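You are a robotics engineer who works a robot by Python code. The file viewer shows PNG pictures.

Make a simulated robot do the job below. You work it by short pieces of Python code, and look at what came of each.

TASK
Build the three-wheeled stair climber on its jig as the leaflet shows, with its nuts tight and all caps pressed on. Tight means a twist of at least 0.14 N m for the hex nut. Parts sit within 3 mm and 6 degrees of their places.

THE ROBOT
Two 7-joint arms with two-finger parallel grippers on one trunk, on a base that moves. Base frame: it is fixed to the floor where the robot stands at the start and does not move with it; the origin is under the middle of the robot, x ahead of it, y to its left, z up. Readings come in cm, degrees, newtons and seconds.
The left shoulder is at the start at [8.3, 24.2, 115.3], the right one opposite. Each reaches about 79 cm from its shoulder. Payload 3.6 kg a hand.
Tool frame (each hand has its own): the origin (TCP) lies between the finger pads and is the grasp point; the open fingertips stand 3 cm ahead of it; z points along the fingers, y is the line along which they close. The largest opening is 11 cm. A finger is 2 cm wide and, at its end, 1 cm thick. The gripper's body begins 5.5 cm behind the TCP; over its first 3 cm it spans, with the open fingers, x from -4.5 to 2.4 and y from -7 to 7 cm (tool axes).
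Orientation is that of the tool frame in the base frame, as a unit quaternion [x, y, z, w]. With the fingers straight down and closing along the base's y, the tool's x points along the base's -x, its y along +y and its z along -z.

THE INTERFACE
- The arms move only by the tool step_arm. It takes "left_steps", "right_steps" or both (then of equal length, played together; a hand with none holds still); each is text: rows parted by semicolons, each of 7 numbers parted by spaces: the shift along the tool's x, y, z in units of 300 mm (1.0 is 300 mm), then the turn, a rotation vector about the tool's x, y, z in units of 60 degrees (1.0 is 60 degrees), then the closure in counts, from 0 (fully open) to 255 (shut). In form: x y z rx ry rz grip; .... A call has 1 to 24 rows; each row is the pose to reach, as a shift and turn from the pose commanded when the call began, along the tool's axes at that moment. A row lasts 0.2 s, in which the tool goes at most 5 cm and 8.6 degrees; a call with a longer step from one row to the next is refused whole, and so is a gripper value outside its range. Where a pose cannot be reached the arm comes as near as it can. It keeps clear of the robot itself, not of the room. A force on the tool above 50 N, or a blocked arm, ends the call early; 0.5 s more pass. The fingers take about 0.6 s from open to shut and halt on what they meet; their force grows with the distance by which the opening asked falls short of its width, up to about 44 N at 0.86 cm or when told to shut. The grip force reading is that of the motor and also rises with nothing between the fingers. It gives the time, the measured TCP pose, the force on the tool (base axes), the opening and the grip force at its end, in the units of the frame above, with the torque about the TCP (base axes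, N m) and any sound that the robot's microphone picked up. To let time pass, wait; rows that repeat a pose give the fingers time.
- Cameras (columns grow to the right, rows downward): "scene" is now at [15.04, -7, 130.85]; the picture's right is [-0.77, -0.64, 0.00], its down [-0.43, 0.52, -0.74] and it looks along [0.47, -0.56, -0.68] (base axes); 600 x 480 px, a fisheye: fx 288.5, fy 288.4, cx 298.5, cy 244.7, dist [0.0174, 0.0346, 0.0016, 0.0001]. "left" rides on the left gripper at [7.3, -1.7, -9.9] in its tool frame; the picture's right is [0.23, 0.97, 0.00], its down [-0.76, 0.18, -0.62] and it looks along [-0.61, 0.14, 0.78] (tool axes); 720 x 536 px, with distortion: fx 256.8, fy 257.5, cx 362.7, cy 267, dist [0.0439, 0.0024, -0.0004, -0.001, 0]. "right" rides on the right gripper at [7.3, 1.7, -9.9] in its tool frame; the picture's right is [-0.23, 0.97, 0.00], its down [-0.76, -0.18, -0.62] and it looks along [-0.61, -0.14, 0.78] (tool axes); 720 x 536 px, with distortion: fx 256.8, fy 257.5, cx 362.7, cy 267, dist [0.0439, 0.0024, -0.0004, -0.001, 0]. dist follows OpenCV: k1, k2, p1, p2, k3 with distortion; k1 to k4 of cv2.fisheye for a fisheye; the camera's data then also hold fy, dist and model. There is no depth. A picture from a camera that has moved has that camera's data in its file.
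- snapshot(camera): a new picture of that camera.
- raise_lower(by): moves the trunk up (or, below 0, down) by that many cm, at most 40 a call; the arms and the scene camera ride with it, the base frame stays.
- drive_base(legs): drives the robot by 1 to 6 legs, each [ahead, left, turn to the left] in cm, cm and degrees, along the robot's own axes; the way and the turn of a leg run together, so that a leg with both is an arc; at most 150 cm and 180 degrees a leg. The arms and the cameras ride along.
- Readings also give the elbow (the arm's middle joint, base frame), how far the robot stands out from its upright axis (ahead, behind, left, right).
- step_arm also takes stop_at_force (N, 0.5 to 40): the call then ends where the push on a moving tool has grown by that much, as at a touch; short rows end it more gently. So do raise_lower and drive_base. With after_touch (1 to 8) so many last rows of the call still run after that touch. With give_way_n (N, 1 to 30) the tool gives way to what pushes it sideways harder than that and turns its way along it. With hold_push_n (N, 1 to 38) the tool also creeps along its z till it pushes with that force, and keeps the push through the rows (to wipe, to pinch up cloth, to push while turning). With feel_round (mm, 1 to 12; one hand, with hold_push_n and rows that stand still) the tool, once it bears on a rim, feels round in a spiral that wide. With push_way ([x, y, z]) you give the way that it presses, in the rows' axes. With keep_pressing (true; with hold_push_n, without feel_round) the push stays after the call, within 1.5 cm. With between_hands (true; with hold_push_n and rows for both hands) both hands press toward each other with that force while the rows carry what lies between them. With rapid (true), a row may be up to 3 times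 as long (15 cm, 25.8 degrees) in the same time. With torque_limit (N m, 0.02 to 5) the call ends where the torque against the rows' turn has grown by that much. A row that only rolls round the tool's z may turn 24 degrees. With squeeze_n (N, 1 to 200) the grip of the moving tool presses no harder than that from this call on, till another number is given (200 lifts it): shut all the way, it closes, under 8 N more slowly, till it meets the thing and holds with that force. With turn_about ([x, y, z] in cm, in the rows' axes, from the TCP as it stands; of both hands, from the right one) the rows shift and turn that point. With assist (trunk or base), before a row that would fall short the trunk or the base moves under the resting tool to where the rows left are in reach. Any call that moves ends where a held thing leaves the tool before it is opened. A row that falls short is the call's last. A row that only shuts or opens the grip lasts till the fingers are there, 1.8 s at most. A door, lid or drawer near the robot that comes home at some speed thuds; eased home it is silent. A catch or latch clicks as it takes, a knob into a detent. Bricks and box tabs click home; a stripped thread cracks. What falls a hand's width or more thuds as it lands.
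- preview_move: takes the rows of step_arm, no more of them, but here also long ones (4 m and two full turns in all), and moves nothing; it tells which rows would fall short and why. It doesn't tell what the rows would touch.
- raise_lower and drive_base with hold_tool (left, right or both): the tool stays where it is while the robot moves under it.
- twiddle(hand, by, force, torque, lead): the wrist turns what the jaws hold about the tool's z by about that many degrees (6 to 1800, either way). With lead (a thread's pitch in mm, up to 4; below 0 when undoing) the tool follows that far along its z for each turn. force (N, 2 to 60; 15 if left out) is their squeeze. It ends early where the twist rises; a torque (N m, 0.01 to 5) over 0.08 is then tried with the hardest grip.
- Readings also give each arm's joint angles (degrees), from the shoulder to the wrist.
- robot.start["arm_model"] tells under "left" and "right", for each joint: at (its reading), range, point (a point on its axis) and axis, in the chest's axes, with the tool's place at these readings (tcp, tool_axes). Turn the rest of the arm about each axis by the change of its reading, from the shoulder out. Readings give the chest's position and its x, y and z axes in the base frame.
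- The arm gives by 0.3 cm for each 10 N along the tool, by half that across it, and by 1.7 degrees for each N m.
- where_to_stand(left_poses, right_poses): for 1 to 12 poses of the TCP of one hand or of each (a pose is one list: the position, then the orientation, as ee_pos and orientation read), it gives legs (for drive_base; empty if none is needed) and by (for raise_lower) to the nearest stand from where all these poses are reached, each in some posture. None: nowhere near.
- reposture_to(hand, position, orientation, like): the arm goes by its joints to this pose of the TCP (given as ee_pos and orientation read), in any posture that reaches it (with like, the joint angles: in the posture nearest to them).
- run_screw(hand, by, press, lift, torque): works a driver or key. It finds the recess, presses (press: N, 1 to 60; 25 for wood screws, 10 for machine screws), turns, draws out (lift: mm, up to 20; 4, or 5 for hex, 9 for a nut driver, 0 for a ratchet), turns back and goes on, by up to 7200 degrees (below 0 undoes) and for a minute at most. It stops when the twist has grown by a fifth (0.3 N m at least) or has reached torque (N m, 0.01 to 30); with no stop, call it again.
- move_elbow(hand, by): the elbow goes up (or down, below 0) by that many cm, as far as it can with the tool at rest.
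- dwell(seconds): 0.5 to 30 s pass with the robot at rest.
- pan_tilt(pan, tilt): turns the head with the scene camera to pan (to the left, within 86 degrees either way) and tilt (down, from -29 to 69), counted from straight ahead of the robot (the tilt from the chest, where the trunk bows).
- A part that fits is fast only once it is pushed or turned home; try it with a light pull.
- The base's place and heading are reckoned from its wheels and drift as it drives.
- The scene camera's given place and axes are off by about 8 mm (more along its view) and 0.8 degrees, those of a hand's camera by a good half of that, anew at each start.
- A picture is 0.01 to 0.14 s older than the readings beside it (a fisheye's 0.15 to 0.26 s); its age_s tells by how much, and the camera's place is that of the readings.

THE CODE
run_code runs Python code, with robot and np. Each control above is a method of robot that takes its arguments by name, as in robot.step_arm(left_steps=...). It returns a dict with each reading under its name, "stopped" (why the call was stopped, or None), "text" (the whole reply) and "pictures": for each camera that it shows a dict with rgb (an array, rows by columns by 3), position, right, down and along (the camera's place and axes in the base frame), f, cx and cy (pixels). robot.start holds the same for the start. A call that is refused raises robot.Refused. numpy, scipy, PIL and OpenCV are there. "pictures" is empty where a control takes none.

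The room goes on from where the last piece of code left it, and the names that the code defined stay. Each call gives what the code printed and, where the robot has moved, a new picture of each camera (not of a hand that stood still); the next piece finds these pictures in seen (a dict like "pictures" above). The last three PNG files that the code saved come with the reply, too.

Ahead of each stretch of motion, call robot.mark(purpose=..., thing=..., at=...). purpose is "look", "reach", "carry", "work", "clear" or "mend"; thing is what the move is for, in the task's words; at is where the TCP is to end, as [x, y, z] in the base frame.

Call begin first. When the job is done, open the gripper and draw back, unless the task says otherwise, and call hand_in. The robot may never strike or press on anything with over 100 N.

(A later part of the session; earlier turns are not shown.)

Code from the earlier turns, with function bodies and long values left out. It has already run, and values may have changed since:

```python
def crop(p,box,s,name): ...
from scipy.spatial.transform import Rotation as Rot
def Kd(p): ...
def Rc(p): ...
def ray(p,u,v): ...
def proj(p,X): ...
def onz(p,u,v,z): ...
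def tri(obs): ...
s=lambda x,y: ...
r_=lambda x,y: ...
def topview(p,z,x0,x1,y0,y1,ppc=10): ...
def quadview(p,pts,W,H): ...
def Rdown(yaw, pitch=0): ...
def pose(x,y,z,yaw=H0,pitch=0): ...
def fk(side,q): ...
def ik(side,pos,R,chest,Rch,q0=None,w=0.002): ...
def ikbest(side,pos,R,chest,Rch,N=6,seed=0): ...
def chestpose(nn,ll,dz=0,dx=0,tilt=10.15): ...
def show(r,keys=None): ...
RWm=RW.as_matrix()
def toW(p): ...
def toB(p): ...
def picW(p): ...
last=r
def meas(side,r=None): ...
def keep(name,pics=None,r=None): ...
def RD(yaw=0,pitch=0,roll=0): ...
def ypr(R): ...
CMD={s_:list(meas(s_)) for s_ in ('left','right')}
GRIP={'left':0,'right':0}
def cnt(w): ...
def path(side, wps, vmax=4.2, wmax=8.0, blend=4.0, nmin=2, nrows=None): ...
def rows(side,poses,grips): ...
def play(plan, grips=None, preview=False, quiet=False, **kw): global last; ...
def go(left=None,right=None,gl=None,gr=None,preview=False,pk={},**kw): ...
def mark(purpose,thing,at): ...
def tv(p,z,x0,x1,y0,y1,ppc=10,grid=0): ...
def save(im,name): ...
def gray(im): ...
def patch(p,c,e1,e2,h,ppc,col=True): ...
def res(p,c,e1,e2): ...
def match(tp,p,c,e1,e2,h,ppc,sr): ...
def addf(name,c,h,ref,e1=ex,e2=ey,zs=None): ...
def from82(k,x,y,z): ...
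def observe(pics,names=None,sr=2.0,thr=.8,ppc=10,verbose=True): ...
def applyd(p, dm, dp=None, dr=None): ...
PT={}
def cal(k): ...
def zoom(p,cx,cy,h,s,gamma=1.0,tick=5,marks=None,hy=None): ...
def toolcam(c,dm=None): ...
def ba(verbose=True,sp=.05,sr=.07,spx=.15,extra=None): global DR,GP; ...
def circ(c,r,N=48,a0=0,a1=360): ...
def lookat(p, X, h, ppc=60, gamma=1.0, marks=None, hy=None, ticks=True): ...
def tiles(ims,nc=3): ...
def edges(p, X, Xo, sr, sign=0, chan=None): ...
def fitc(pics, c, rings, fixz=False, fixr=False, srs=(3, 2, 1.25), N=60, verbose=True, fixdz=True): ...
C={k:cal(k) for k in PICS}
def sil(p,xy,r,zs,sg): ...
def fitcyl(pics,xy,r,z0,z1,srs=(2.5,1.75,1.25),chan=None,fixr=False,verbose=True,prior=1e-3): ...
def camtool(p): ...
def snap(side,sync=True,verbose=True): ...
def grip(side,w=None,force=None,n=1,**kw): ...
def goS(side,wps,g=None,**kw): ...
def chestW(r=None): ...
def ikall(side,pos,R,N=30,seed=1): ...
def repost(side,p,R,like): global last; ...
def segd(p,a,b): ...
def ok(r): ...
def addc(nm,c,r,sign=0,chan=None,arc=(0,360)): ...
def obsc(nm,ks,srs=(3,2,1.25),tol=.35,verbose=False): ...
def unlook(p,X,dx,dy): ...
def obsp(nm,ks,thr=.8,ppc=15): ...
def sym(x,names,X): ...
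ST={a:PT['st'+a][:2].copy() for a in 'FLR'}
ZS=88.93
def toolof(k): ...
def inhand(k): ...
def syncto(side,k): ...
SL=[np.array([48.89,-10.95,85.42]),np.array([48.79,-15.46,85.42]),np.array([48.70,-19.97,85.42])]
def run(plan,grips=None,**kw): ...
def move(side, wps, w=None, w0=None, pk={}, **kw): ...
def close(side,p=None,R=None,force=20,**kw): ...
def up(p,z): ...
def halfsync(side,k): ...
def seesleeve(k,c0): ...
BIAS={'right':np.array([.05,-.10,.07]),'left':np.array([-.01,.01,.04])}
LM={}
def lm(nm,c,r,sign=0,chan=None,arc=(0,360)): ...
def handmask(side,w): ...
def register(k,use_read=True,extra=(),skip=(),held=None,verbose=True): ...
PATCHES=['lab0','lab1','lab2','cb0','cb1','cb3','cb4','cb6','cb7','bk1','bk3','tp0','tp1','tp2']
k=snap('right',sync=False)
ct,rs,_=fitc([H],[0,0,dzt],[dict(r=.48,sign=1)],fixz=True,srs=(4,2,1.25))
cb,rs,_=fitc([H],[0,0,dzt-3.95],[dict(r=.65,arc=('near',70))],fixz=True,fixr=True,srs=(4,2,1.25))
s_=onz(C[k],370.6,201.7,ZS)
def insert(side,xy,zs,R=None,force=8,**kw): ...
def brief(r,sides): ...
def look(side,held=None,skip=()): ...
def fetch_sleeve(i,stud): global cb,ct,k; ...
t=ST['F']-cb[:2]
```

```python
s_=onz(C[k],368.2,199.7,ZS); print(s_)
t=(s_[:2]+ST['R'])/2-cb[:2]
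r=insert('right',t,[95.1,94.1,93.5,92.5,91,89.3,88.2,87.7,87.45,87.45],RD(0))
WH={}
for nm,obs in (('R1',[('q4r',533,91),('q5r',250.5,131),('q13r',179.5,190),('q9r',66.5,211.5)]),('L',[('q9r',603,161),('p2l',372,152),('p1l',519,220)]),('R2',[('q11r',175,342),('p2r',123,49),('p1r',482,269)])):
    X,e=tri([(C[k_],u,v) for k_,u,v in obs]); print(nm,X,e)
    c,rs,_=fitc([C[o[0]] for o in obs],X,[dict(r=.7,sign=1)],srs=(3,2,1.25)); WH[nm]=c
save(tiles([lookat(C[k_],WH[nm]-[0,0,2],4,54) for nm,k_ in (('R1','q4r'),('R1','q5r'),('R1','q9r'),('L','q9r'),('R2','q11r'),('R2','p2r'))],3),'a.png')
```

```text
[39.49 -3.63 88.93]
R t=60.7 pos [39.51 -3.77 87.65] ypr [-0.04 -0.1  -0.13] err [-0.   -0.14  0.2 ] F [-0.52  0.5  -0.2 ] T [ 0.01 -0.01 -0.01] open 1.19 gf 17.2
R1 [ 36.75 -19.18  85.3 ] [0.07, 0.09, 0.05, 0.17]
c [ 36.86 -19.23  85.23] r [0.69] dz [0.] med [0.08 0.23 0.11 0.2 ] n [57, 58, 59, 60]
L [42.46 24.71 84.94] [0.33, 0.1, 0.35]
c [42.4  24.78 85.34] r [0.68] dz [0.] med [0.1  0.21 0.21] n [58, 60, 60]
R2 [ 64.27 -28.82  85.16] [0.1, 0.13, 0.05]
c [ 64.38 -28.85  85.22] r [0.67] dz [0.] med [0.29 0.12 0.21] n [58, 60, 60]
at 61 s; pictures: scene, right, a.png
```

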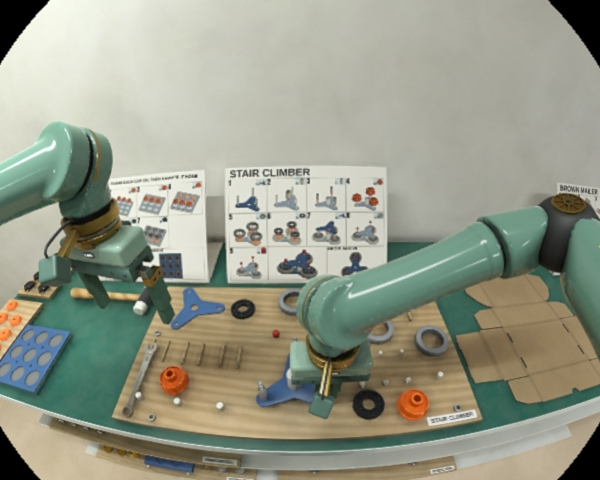

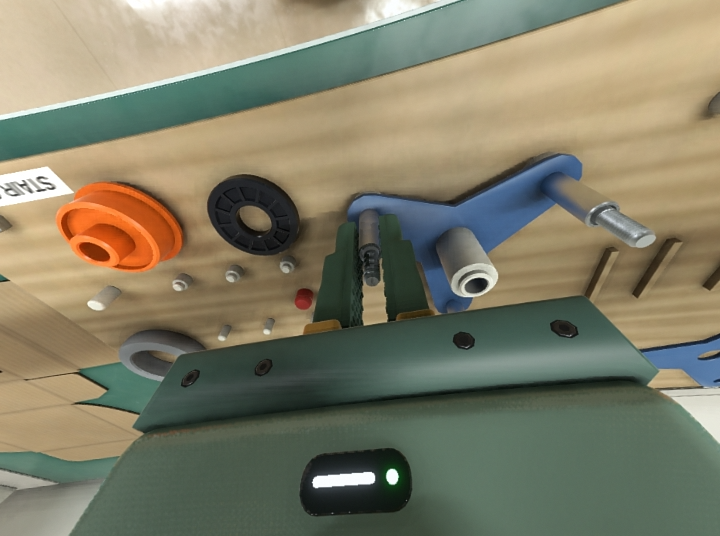

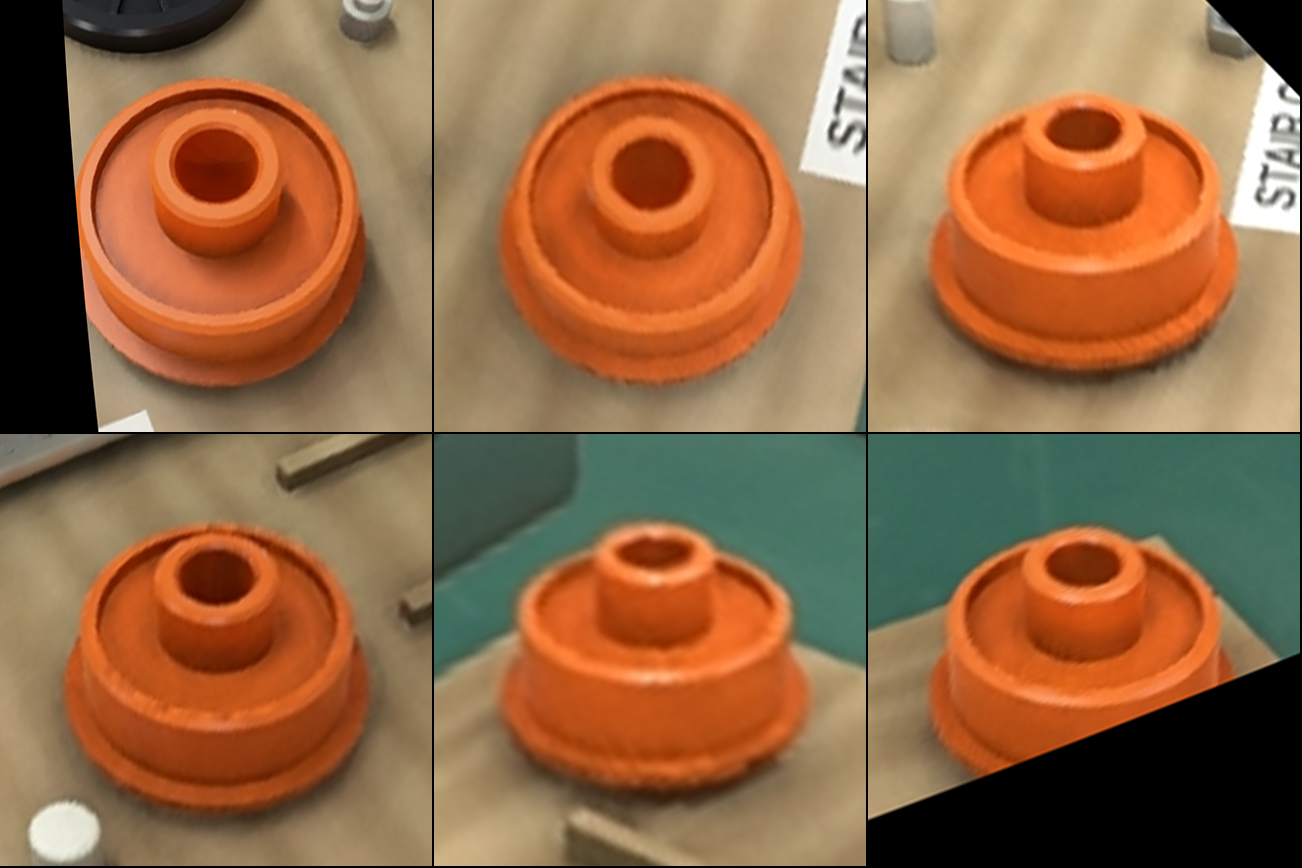

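```python
ks=['q4r','q5r','q9r','q13r','q6r']
rings=[dict(r=.69,sign=1),dict(r=2.2,dz=-1.15,sign=1,chan=(1,1,1),arc=('far',70),freez=True,only=[0,1]),dict(r=2.5,dz=-1.2,chan=(-1,0,2),arc=('far',50),freez=True,only=[0,1,3]),dict(r=2.85,dz=-3.35,chan=(-1,1,1),arc=('near',85),freez=True)]
c,rs,dz=fitc([C[k_] for k_ in ks],WH['R1'],rings,srs=(4,2.5,1.5))
WH['R1']=c; WPROF=(rs,dz)
mk=[(circ(c+[0,0,d],r_,30),col) for r_,d,col in zip(rs,dz,[(0,0,255),(0,255,0),(0,255,255),(255,255,255)])]+[(circ(up(c,82.3),2.5,30),(255,0,255)),(circ(up(c,83.75),1.1,20),(255,255,0))]
save(tiles([lookat(C[k_],c-[0,0,2],3.5,62,marks=mk) for k_ in ks],3),'a.png')
```

```text
c [ 36.86 -19.23  85.23] r [0.69 2.19 2.52 2.91] dz [ 0.   -1.06 -1.22 -3.01] med [0.13 0.08 0.14 0.72 0.2  0.13 0.14 0.23 0.17 0.21 0.16 0.27 0.23 0.18 0.15] n [57, 60, 60, 38, 60, 60, 60, 60, 60, 58, 57, 50, 60, 60, 60]
at 61 s; pictures: a.png
```

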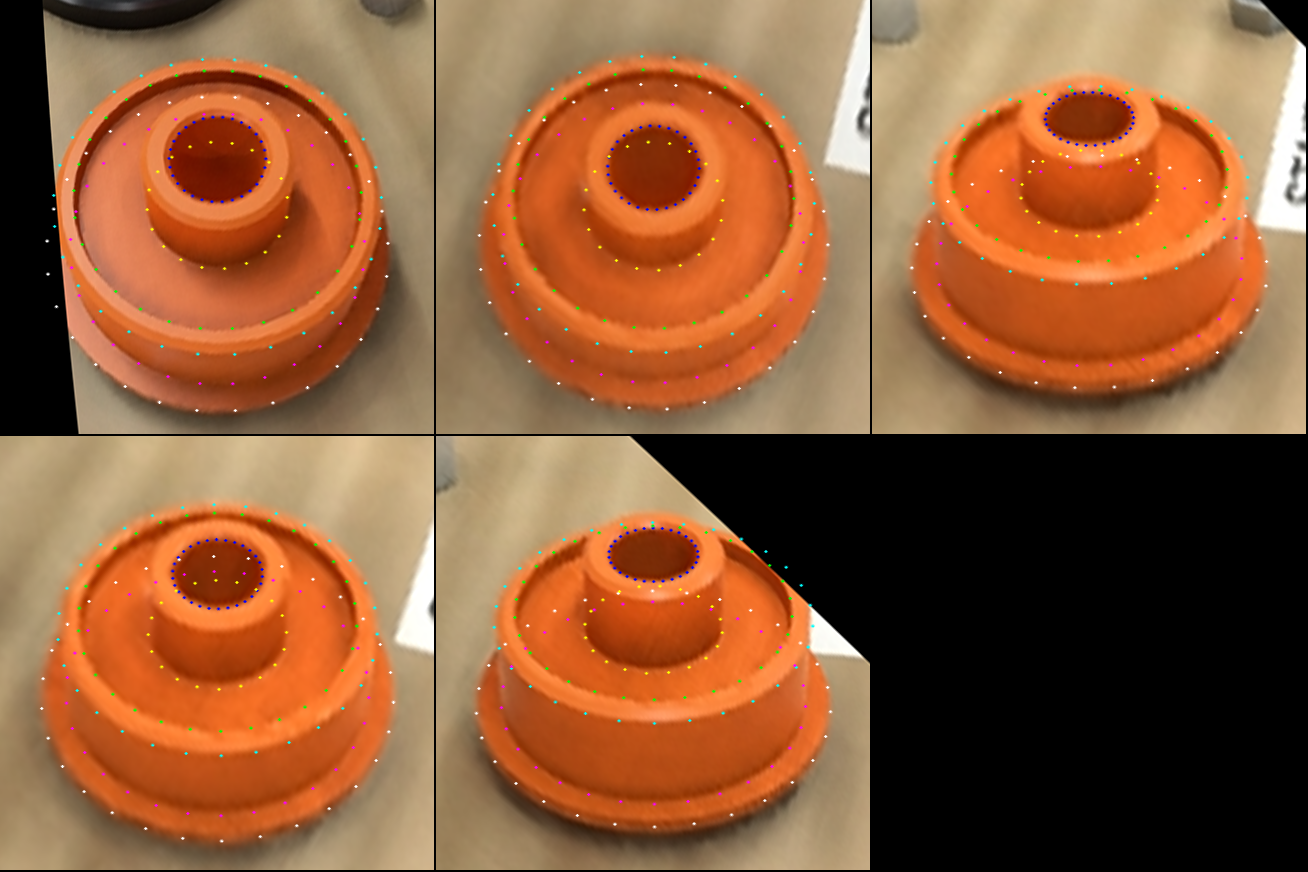

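```python
def leg(side,wps,w=None,w0=None,pk={},delay=0,iw=None):
    ps=path(side,wps,**pk); g0=GRIP[side] if w0 is None else cnt(w0); g1=g0 if w is None else cnt(w)
    i0=(min(2,len(ps)-1) if w0 is not None else 0) if iw is None else iw
    gs=[g0]*i0+[g1]*(len(ps)-i0)
    if w0 is not None: delay=max(delay,1)
    return [tuple(CMD[side])]*delay+ps,[g0]*delay+gs
def both(L=None,R=None,**kw):
    plan={};G={}
    for s_,v in (('left',L),('right',R)):
        if v is not None: plan[s_],G[s_]=v
    return run(plan,G,**kw)
def seewheel(k,c0):
    rings=[dict(r=.69,sign=1),dict(r=2.19,dz=-1.06,chan=(1,1,1),sign=1,arc=('far',45),fix=True),dict(r=2.91,dz=-3.01,chan=(-1,1,1),arc=('near',45),fix=True)]
    c,rs,_=fitc([C[k] if isinstance(k,str) else k],c0,rings[:1],fixz=True,srs=(6,3,1.5)); return c
for nm in WH: WH[nm][2]=85.25
for a in 'FLR': LM.pop('st'+a,None)
tp,tR=toolof('p2l'); CMD['left']=[tp,tR]
gR=up(WH['R1'],85.8); gL=up(WH['L'],85.8); here=CMD['right'][0]
mark("reach","wheel",gR)
r=both(L=leg('left',[(up(gL,93),RD(0)),(gL,RD(0))],w=6.8,delay=1,pk=dict(vmax=3)),
       R=leg('right',[(up(here,94),RD(0)),(up(gR,93),RD(0)),(gR,RD(0))],w0=2.9,w=6.8,iw=3,pk=dict(blend=2.2)))
kl=look('left',held=(3,-.5,-4)); kr=look('right',held=(3,-.5,-4))
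cl=seewheel(kl,WH['L']); cr=seewheel(kr,WH['R1']); print('rel',cl-CMD['left'][0],cr-CMD['right'][0])
def wmarks(p,c): return [(proj(p,circ(c+[0,0,d],r_,30)),col) for r_,d,col in zip(*WPROF,[(0,0,255),(0,255,0),(0,255,255),(255,255,255)])]
save(np.hstack([zoom(C[kl],355,235,70,4,marks=wmarks(C[kl],cl)),zoom(C[kr],370,235,70,4,marks=wmarks(C[kr],cr))]),'a.png')
```

```text
L t=63.2 pos [42.38 25.   85.85] ypr [-0.04 -0.    0.  ] err [-0.01  0.22  0.05] F [-0.32 -0.38 -0.1 ] T [-0.04  0.    0.02] open 6.79 gf 0.0
R t=63.2 pos [ 36.67 -19.38  85.82] ypr [-0.04  0.01 -0.11] err [-0.19 -0.16  0.02] F [-0.2   0.88 -0.6 ] T [ 0.01 -0.01  0.01] open 6.81 gf 0.0
 reg q14l pose [42.39 25.01 85.83] [-0.09 -0.05 -0.07] dp [ 0.12  0.07  0.04  0.05 -0.02  0.  ] pgA:0.2 pgB:0.7 pgC:0.4
 reg q15r pose [ 36.69 -19.31  85.87] [-0.05  0.06 -0.01] dp [-0.13 -0.11 -0.07 -0.06  0.03  0.06] lab0:0.3 lab1:0.2 lab2:0.3 cb1:0.4 cb3:0.2 cb7:0.2
c [42.42 24.8  85.25] r [0.68] dz [0.] med [0.09] n [55]
c [ 36.83 -19.24  85.25] r [0.69] dz [0.] med [0.15] n [56]
rel [ 0.04 -0.21 -0.58] [ 0.14  0.06 -0.62]
at 63 s; pictures: scene, right, left, a.png
```

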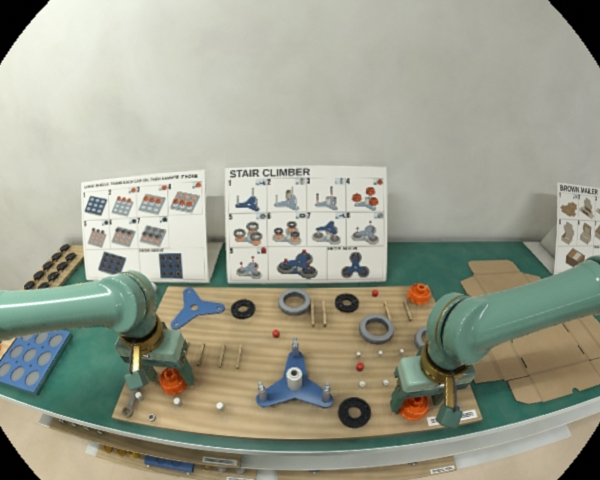

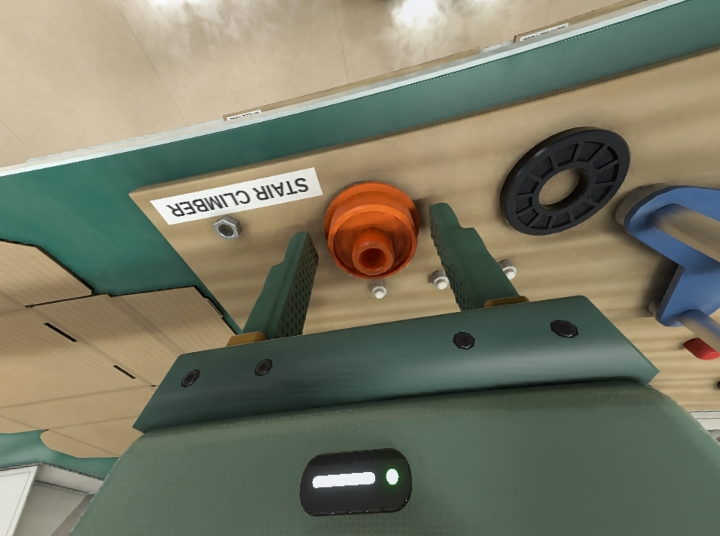

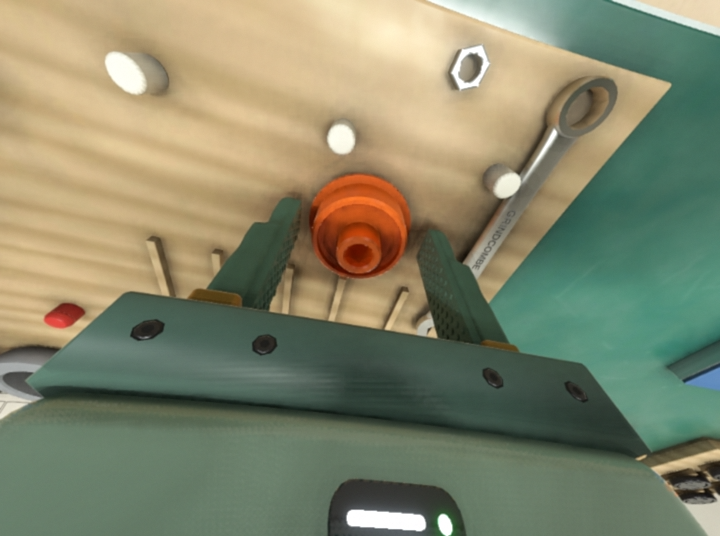

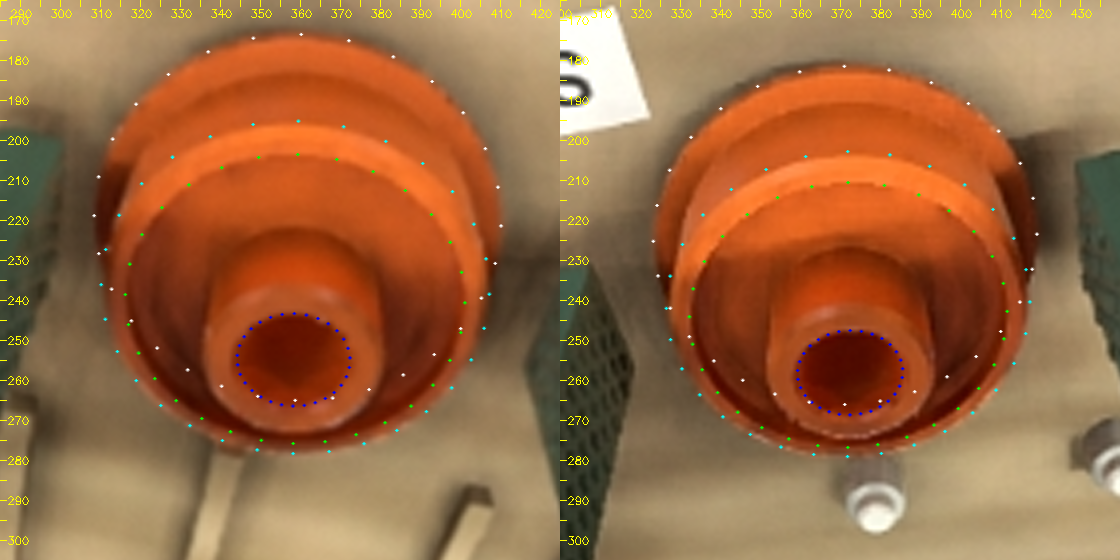

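```python
ks_=snap('scene')
print('disc',onz(C[kr],561,185,82.0),onz(C[ks_],354,412,82.0),'was',PT['bk3'])
save(np.vstack([tv(C[k_],81.9,28,72,-36,38,14,5) for k_ in ('p2s',ks_)]),'a.png')
print(last['text'])
```

```text
disc [36.73 -8.67 82.  ] [36.84 -8.72 82.  ] was [ 38.41 -11.28  81.74]
time_s: 63.2
left_ee_pos: [55.44, -27.66, 85.85]
left_orientation: [0.111, 0.994, 0.0, 0.0]
left_force: [-0.4, -0.3, -0.1]
left_torque: [-0.04, 0.01, 0.02]
left_opening: 6.79
left_grip_force: 0.0
left_joint angles: [91.5, 57.3, -98.8, 119.2, 105.6, -93.5, 91.7]
left_elbow: [46.15, -1.03, 111.46]
right_ee_pos: [40.11, -69.7, 85.82]
right_orientation: [0.111, 0.994, -0.001, 0.0]
right_force: [0.0, 0.9, -0.6]
right_torque: [0.01, -0.01, 0.01]
right_opening: 6.81
right_grip_force: 0.0
right_joint angles: [106.8, 48.0, -118.9, 130.7, 100.2, -81.7, 107.3]
right_elbow: [28.74, -93.76, 115.82]
left joints allow a turn about the tool's z of: [270.0, -80.0]
right joints allow a turn about the tool's z of: [60.0, -280.0]
trunk travel left (down, up): [-26.8, 49.5]
robot x, y, heading: [8.6, -42.73, -12.7]
stands out: [48.0, 30.9, 55.5, 52.9]
chest position: [14.87, -43.97, 115.19]
chest axes: [[0.9588, -0.2189, -0.1813], [0.2226, 0.9749, 0.0], [0.1768, -0.0403, 0.9834]]
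head pan, tilt: [-0.1, 36.0]
at 63 s; pictures: a.png
```

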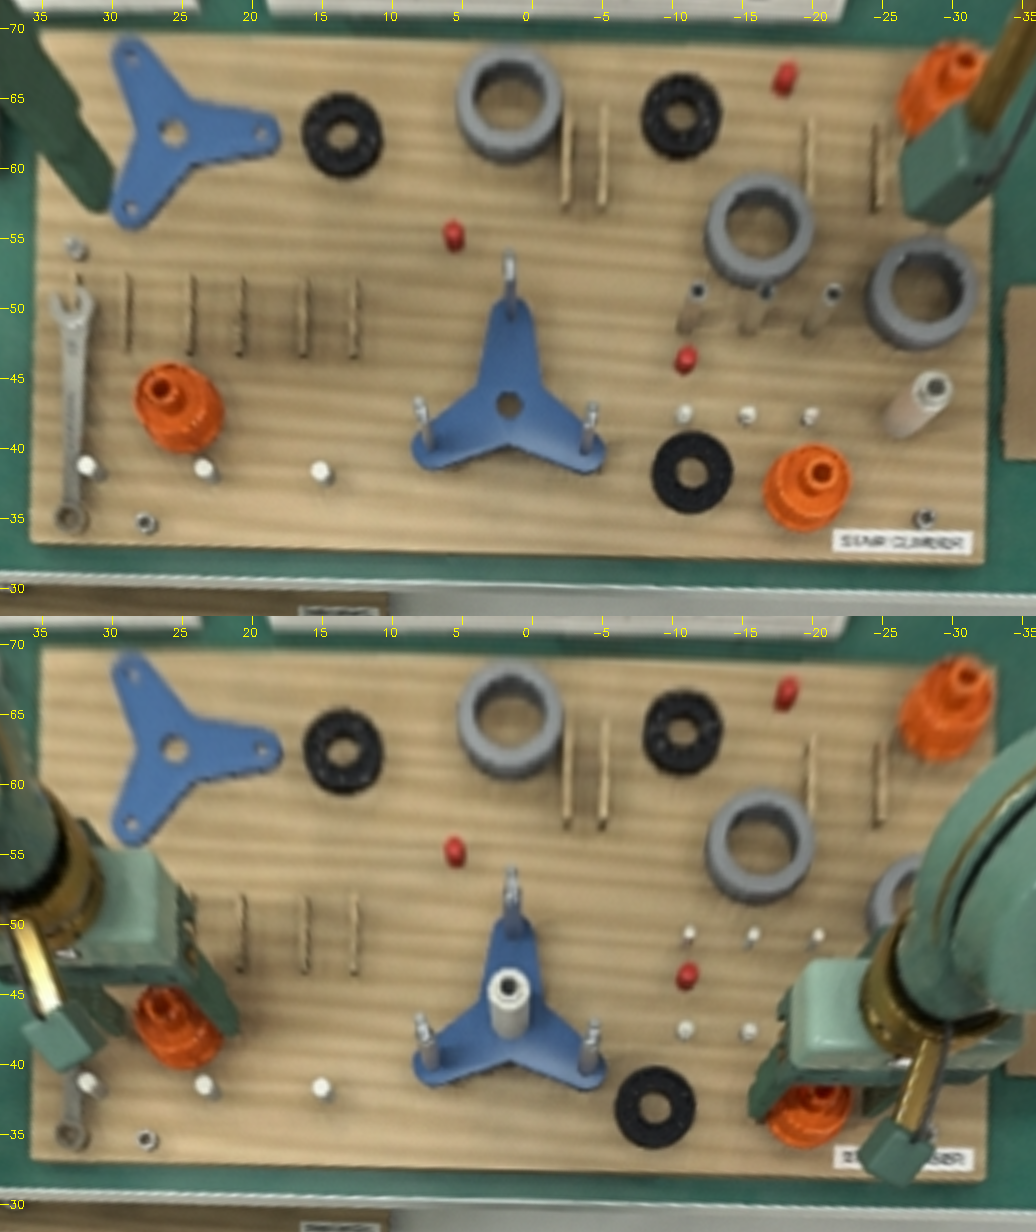

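```python
PATCHES.remove('bk3')
def closeboth(pl,pr,Rl=None,Rr_=None,force=20):
    return play({'left':[(pl,Rl or CMD['left'][1])]*2,'right':[(pr,Rr_ or CMD['right'][1])]*2},{'left':[GRIP['left'],255],'right':[GRIP['right'],255]},squeeze_n=force)
zl=CMD['left'][0][2]; zr=CMD['right'][0][2]
r=closeboth(up(cl,zl),up(cr,zr),RD(0),RD(0),25)
mark("carry","wheel",up(ST['L'],87.1))
r=move('left',[(up(cl,96),RD(0)),(up(ST['L'],96.5),RD(0)),(up(ST['L'],94.3),RD(0))],pk=dict(blend=4))
kl=look('left',held=(3,-.5,-4))
def wheelinhand(k,dzt):
    H=inhand(k)
    ct,rs,_=fitc([H],[0,0,dzt],[dict(r=.69,sign=1)],fixz=True,srs=(4,2,1.25))
    cf,rs,_=fitc([H],ct-[0,0,3.01],[dict(r=2.91,chan=(-1,1,1),arc=('near',50))],fixz=True,fixr=True,srs=(3,2,1.25))
    return H,ct,cf
H,ct,cf=wheelinhand(kl,85.25-zl)
save(zoom(H,355,200,130,4,hy=100,marks=wmarks(H,ct)+[(proj(C[kl],circ(LM['hub']['c'],.61,16)),(255,0,0)),(proj(C[kl],circ(up(ST['R'],ZS),.3,10)),(255,0,0))]),'a.png')
```

```text
L t=64.9 pos [42.64 24.7  85.74] ypr [-0.04 -0.13  0.1 ] err [ 0.22 -0.11 -0.09] F [0.42 0.4  0.5 ] T [ 0.02  0.01 -0.01] open 4.88 gf 26.1
R t=64.9 pos [ 36.94 -19.28  86.1 ] ypr [-0.04 -0.11 -0.01] err [ 0.11 -0.04  0.23] F [0.41 0.91 0.1 ] T [ 0.01 -0.02  0.02] open 4.88 gf 26.0
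L t=67.8 pos [39.86  7.13 94.16] ypr [-0.04 -0.13  0.1 ] err [ 0.19  0.06 -0.14] F [ 0.21 -0.47 -0.8 ] T [0.01 0.06 0.01] open 4.88 gf 26.1
 reg q17l pose [39.79  7.1  94.12] [-0.07 -0.14  0.03] dp [0.05 0.08 0.01 0.04 0.   0.02] pgA:0.4 pgB:0.1 pgC:0.1
c [ 0.03  0.   -0.58] r [0.69] dz [0.] med [0.12] n [53]
c [-0.01  0.04 -3.59] r [2.91] dz [0.] med [0.19] n [60]
at 68 s; pictures: scene, right, left, a.png
```

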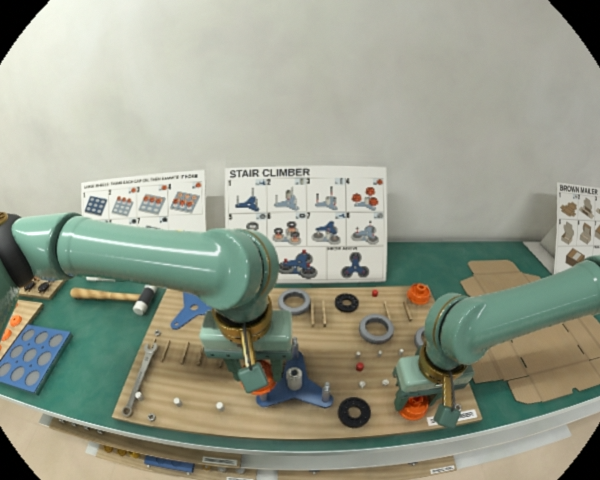

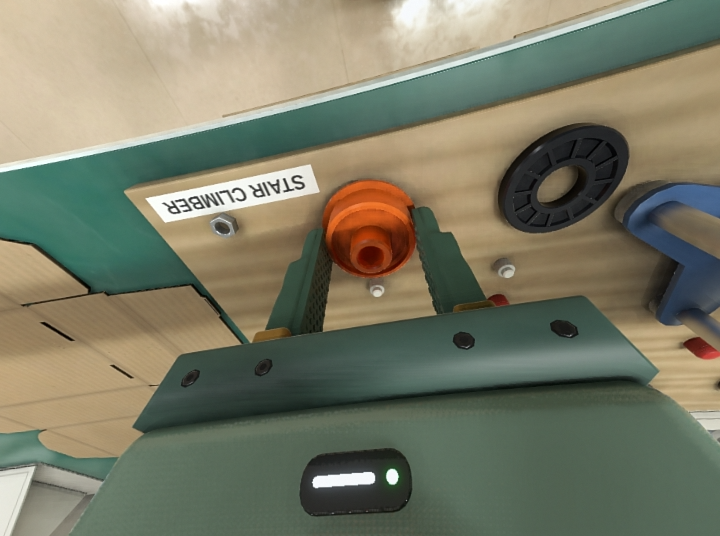

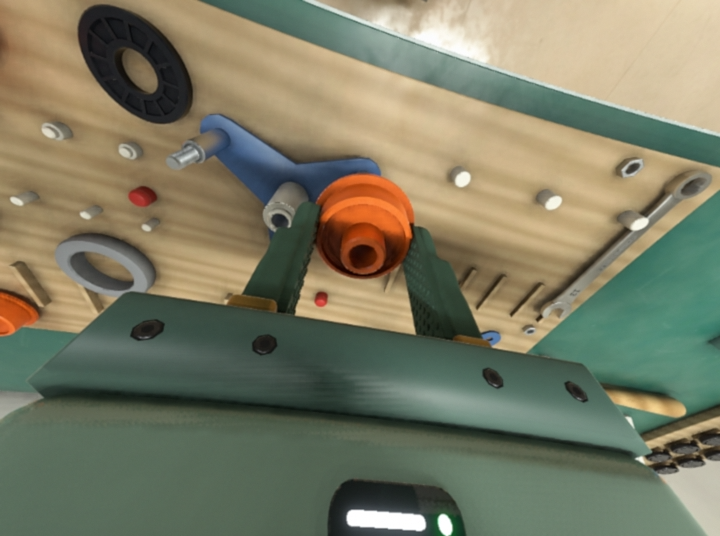

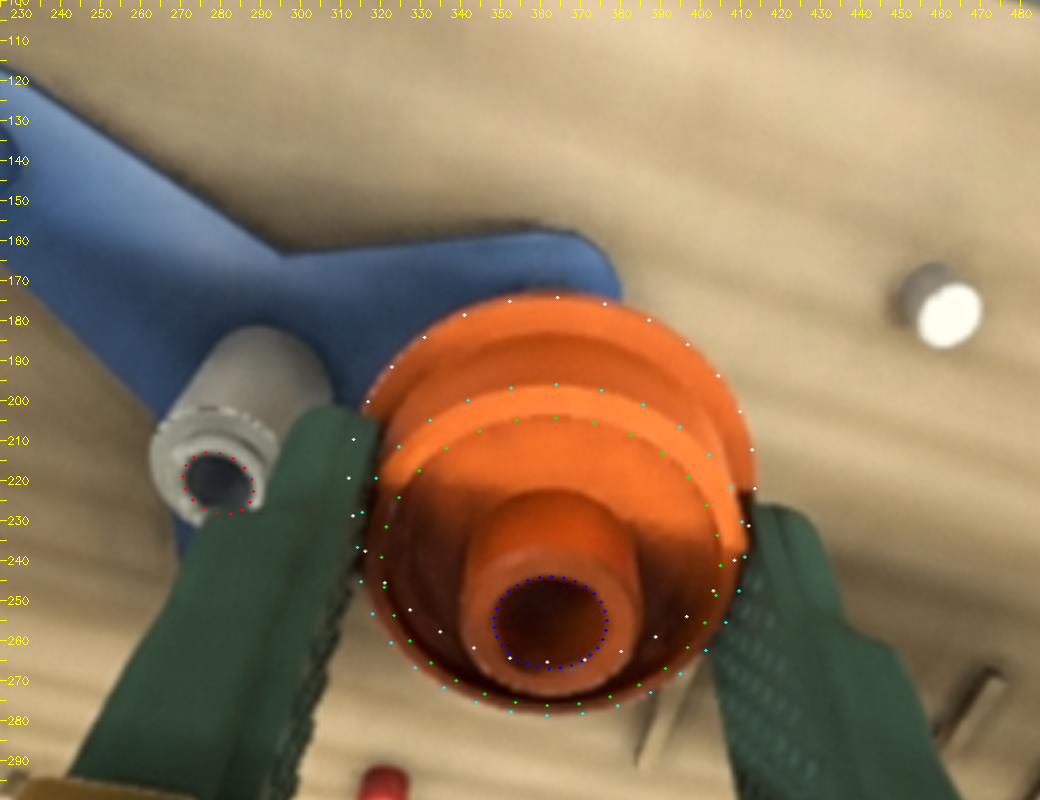

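```python
t=ST['L']-(ct+cf)[:2]/2
r=insert('left',t,[93.3,92.2,91.35,90.85,89.7,88.3,87.4,87.0,87.0],RD(0))
```

```text
L t=69.9 pos [39.51  7.   91.12] ypr [-0.04 -0.13  0.1 ] err [-0.15 -0.05  4.12] F [-0.25  0.66 -0.2 ] T [ 0.01 -0.01  0.  ] open 4.88 gf 26.2
  ! ["stopped in row 5 (left hand): the force on the tool changed by as much as was asked; the commanded pose now lies on the row's line, as far along as the tool got"]
at 70 s; pictures: scene, left
```

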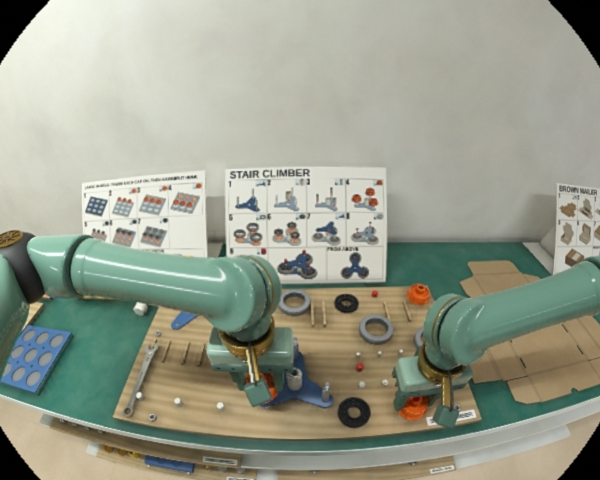

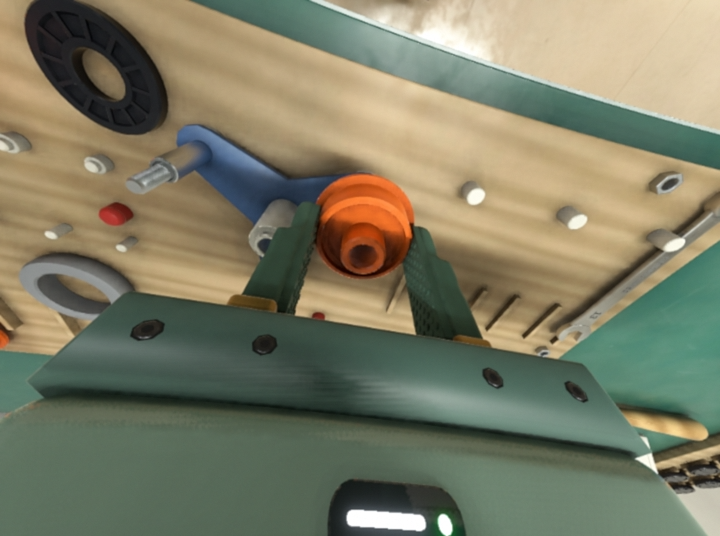

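```python
cmd_before=CMD['left'][0].copy()
kl=look('left',held=(3,-.5,-4)); H,ct,cf=wheelinhand(kl,85.25-zl); print(t,CMD['left'][0])
```

```text
reg q18l pose [39.62  6.98 91.09] [-0.14 -0.21 -0.02] dp [ 0.06  0.08  0.06  0.08 -0.06 -0.02] pgA:0.6 pgB:0.4 pgC:0.1
c [ 0.03  0.   -0.58] r [0.69] dz [0.] med [0.1] n [42]
c [-0.    0.03 -3.59] r [2.91] dz [0.] med [0.29] n [53]
[39.65  7.05] [39.62  6.98 91.09]
at 70 s; pictures: none, as the robot has not moved
```

```python
CMD['left'][0]=np.array([39.58,6.98,91.09])
mark("carry","wheel",up(ST['L'],87.1))
r=insert('left',t,[91.2,90.85,89.7,88.3,87.4,87.0,87.0],RD(0))
```

```text
L t=72.2 pos [39.72  6.99 87.08] ypr [-0.04 -0.11 -0.01] err [ 0.07 -0.05  0.08] F [-1.03  0.49  3.7 ] T [0.04 0.01 0.01] open 4.88 gf 26.1
at 72 s; pictures: scene, left
```

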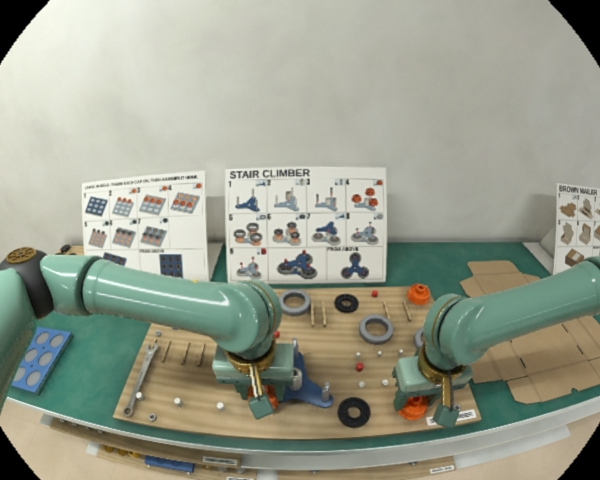

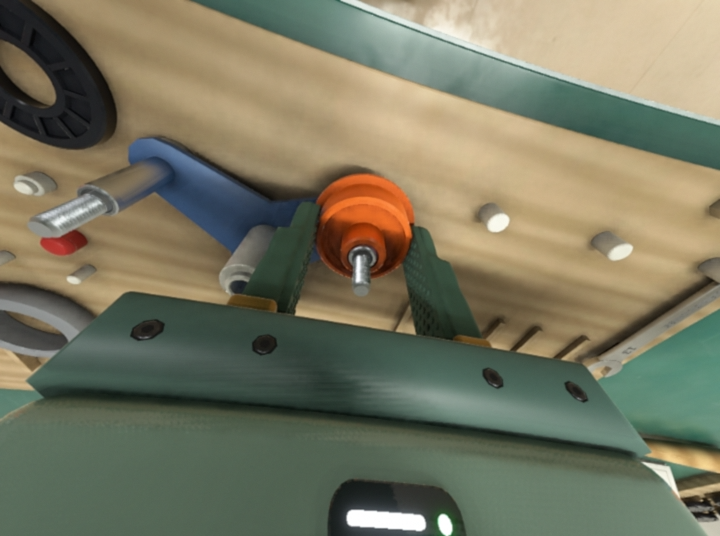

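```python
def halfsync(side,k,K=.6):
    p,R=toolof(k); p0,R0=CMD[side]; d=p-p0
    if np.linalg.norm(d)>.5: K=1
    CMD[side]=[p0+K*d,R0*Rot.from_rotvec(.4*(R0.inv()*R).as_rotvec())]
here=CMD['left'][0]
mark("carry","wheel",up(ST['R'],87.2))
r=both(L=leg('left',[(up(here,95),RD(0)),((54,22,98),RD(-10))],w0=6.4,pk=dict(blend=3)),
       R=leg('right',[(up(cr,96),RD(0)),(up(ST['R'],96.5),RD(0)),(up(ST['R'],91.8),RD(0))],delay=3,pk=dict(blend=2.5)))
kl=look('left')
kr=look('right',held=(3,-.5,-4)); H,ct,cf=wheelinhand(kr,85.25-zr)
print(CMD['right'][0],ST['R'])
```

```text
L t=75.7 pos [53.83 21.96 98.22] ypr [-9.67  0.13 -0.09] err [-0.17 -0.04  0.22] F [ 0.23 -0.56 -0.3 ] T [ 0.01 -0.03 -0.06] open 6.38 gf 0.1
R t=75.7 pos [39.43 -3.56 91.79] ypr [-0.04 -0.11 -0.01] err [-0.01  0.08 -0.01] F [0.03 0.31 0.1 ] T [0.01 0.03 0.01] open 4.88 gf 25.2
 reg q19l pose [53.86 22.02 98.2 ] [-9.64  0.11 -0.01] dp [ 0.05  0.    0.03 -0.01 -0.04  0.01] tp0:0.3 tp1:0.7 tp2:0.3
 reg q20r pose [39.45 -3.56 91.76] [-0.1   0.01 -0.01] dp [ 0.03 -0.1  -0.07 -0.09  0.04 -0.06] pgH:0.2 pgA:0.4 lab0:0.3 lab1:0.1 cb4:0.0
c [ 0.08 -0.01 -0.62] r [0.76] dz [0.] med [0.15] n [49]
c [ 0.03  0.06 -3.63] r [2.91] dz [0.] med [0.19] n [52]
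[39.45 -3.59 91.78] [39.44 -3.64]
at 76 s; pictures: scene, right, left
```

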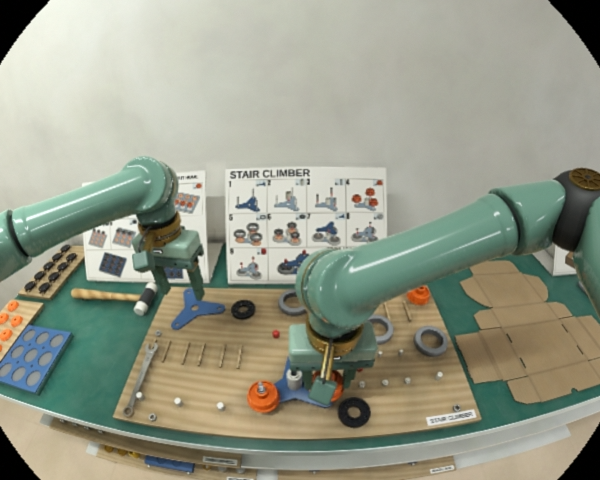

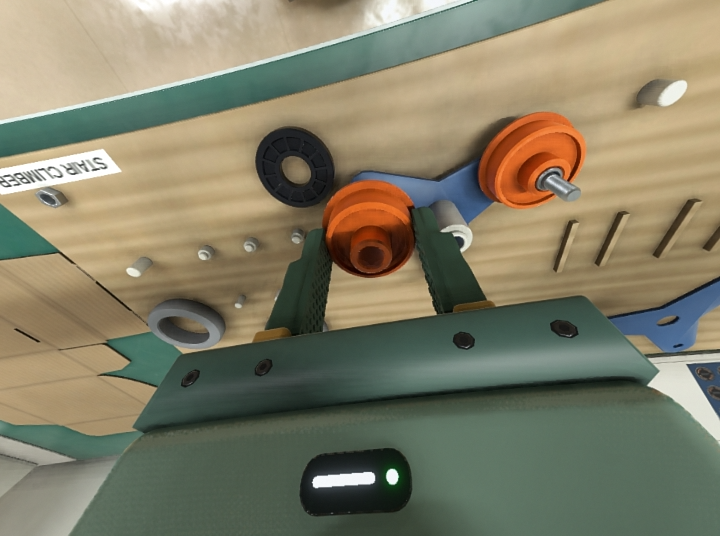

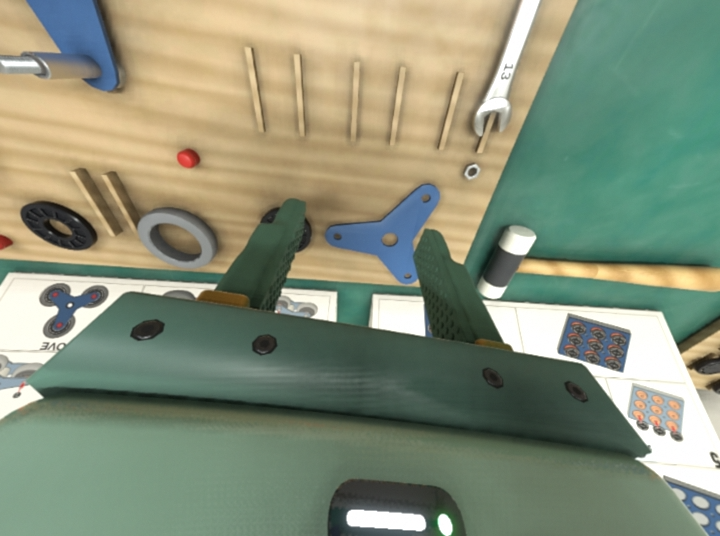

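```python
t=ST['R']-np.array([.05,.01])
r=insert('right',t,[91.35,90.9,89.7,88.3,87.45,87.05,87.05],RD(0))
```

```text
R t=78.2 pos [39.52 -3.77 87.27] ypr [-0.04 -0.11 -0.01] err [ 0.13 -0.12  0.22] F [-1.33  0.01  2.7 ] T [-0.02  0.04 -0.02] open 4.88 gf 26.2
at 78 s; pictures: scene, right
```

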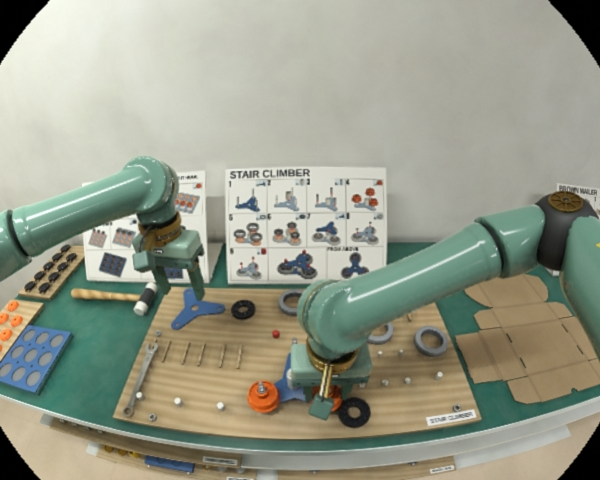

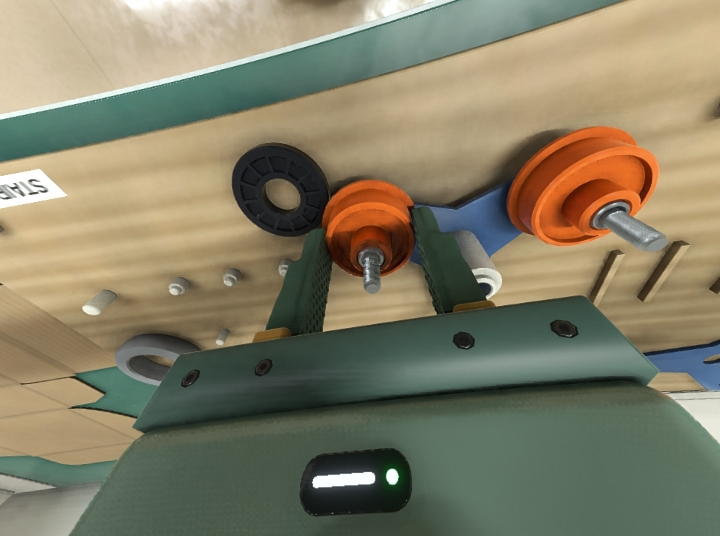

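```python
here=CMD['right'][0]; g=up(WH['R2'],85.85)
mark("reach","wheel",g)
r=move('right',[(up(here,94),RD(0)),(up(g,93),RD(0)),(g,RD(0))],w0=6.4,w=6.8,pk=dict(blend=2.5))
kr=look('right',held=(3,-.5,-4)); cr=seewheel(kr,WH['R2']); print('rel',cr-CMD['right'][0],r['right_joint angles'])
save(zoom(C[kr],370,235,70,6,marks=wmarks(C[kr],cr)),'a.png')
```

```text
R t=81.8 pos [ 64.51 -29.07  85.96] ypr [ 0.07  0.13 -0.1 ] err [ 0.13 -0.22  0.11] F [-0.02  1.02 -0.6 ] T [-0.02 -0.01  0.  ] open 6.81 gf 0.0
 reg q21r pose [ 64.49 -28.93  85.96] [0.04 0.07 0.07] dp [-0.04 -0.03 -0.07 -0.07 -0.02  0.01] 
c [ 64.4  -28.87  85.25] r [0.69] dz [0.] med [0.12] n [53]
rel [-0.05  0.03 -0.66] [95.8, 27.4, -102.8, 48.0, 123.8, -90.7, 47.0]
at 82 s; pictures: scene, right, a.png
```

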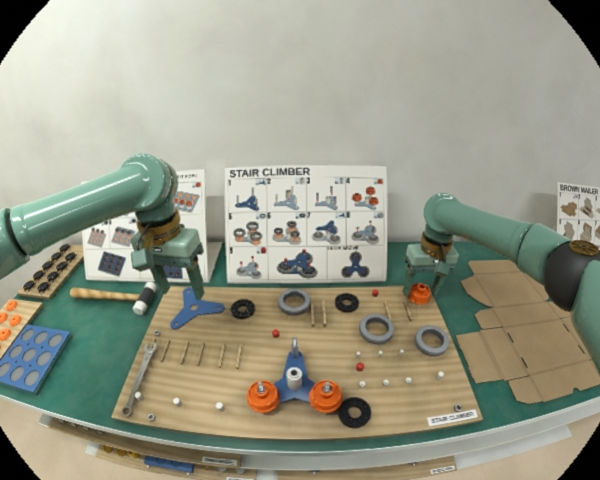

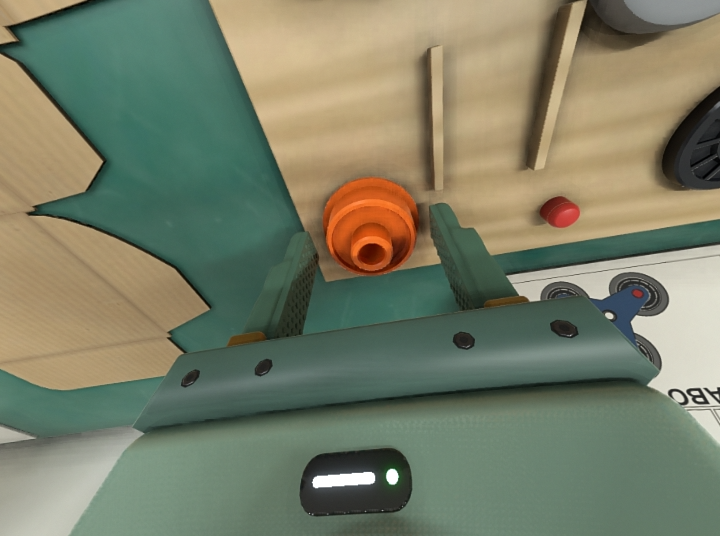

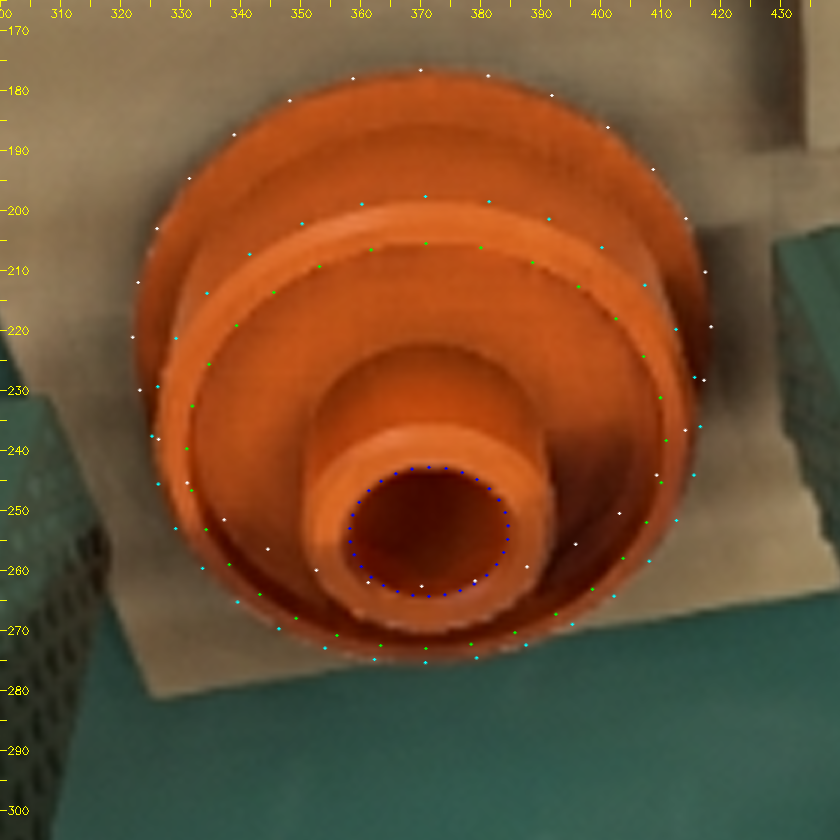

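```python
zr=toolof(kr)[0][2]
r=close('right',up(cr,CMD['right'][0][2]),RD(0),25)
mark("carry","wheel",up(ST['F'],87.25))
r=move('right',[(up(cr,95.5),RD(0)),(up(ST['F'],97.5),RD(0)),(up(ST['F'],94.1),RD(0))],pk=dict(blend=3))
kr=look('right',held=(3,-.5,-4)); H,ct,cf=wheelinhand(kr,85.25-zr)
print(CMD['right'][0],ST['F'])
```

```text
R t=83.4 pos [ 64.55 -29.03  85.95] ypr [-0.04 -0.11 -0.01] err [ 0.15 -0.16  0.04] F [ 0.64 -0.57  0.1 ] T [-0.02 -0.    0.  ] open 4.91 gf 25.8
R t=86.2 pos [48.97  1.57 93.97] ypr [-0.04 -0.11 -0.01] err [ 0.14  0.05 -0.13] F [ 0.37 -0.74  0.2 ] T [0.   0.04 0.  ] open 4.91 gf 25.9
 reg q22r pose [48.89  1.7  93.92] [-0.1  -0.14  0.02] dp [-0.01 -0.11 -0.01 -0.03 -0.    0.04] hub:0.5
c [-0.01 -0.01 -0.71] r [0.69] dz [0.] med [0.11] n [58]
c [ 0.    0.01 -3.72] r [2.91] dz [0.] med [0.24] n [60]
[48.87  1.63 93.99] [48.83  1.52]
at 86 s; pictures: scene, right
```

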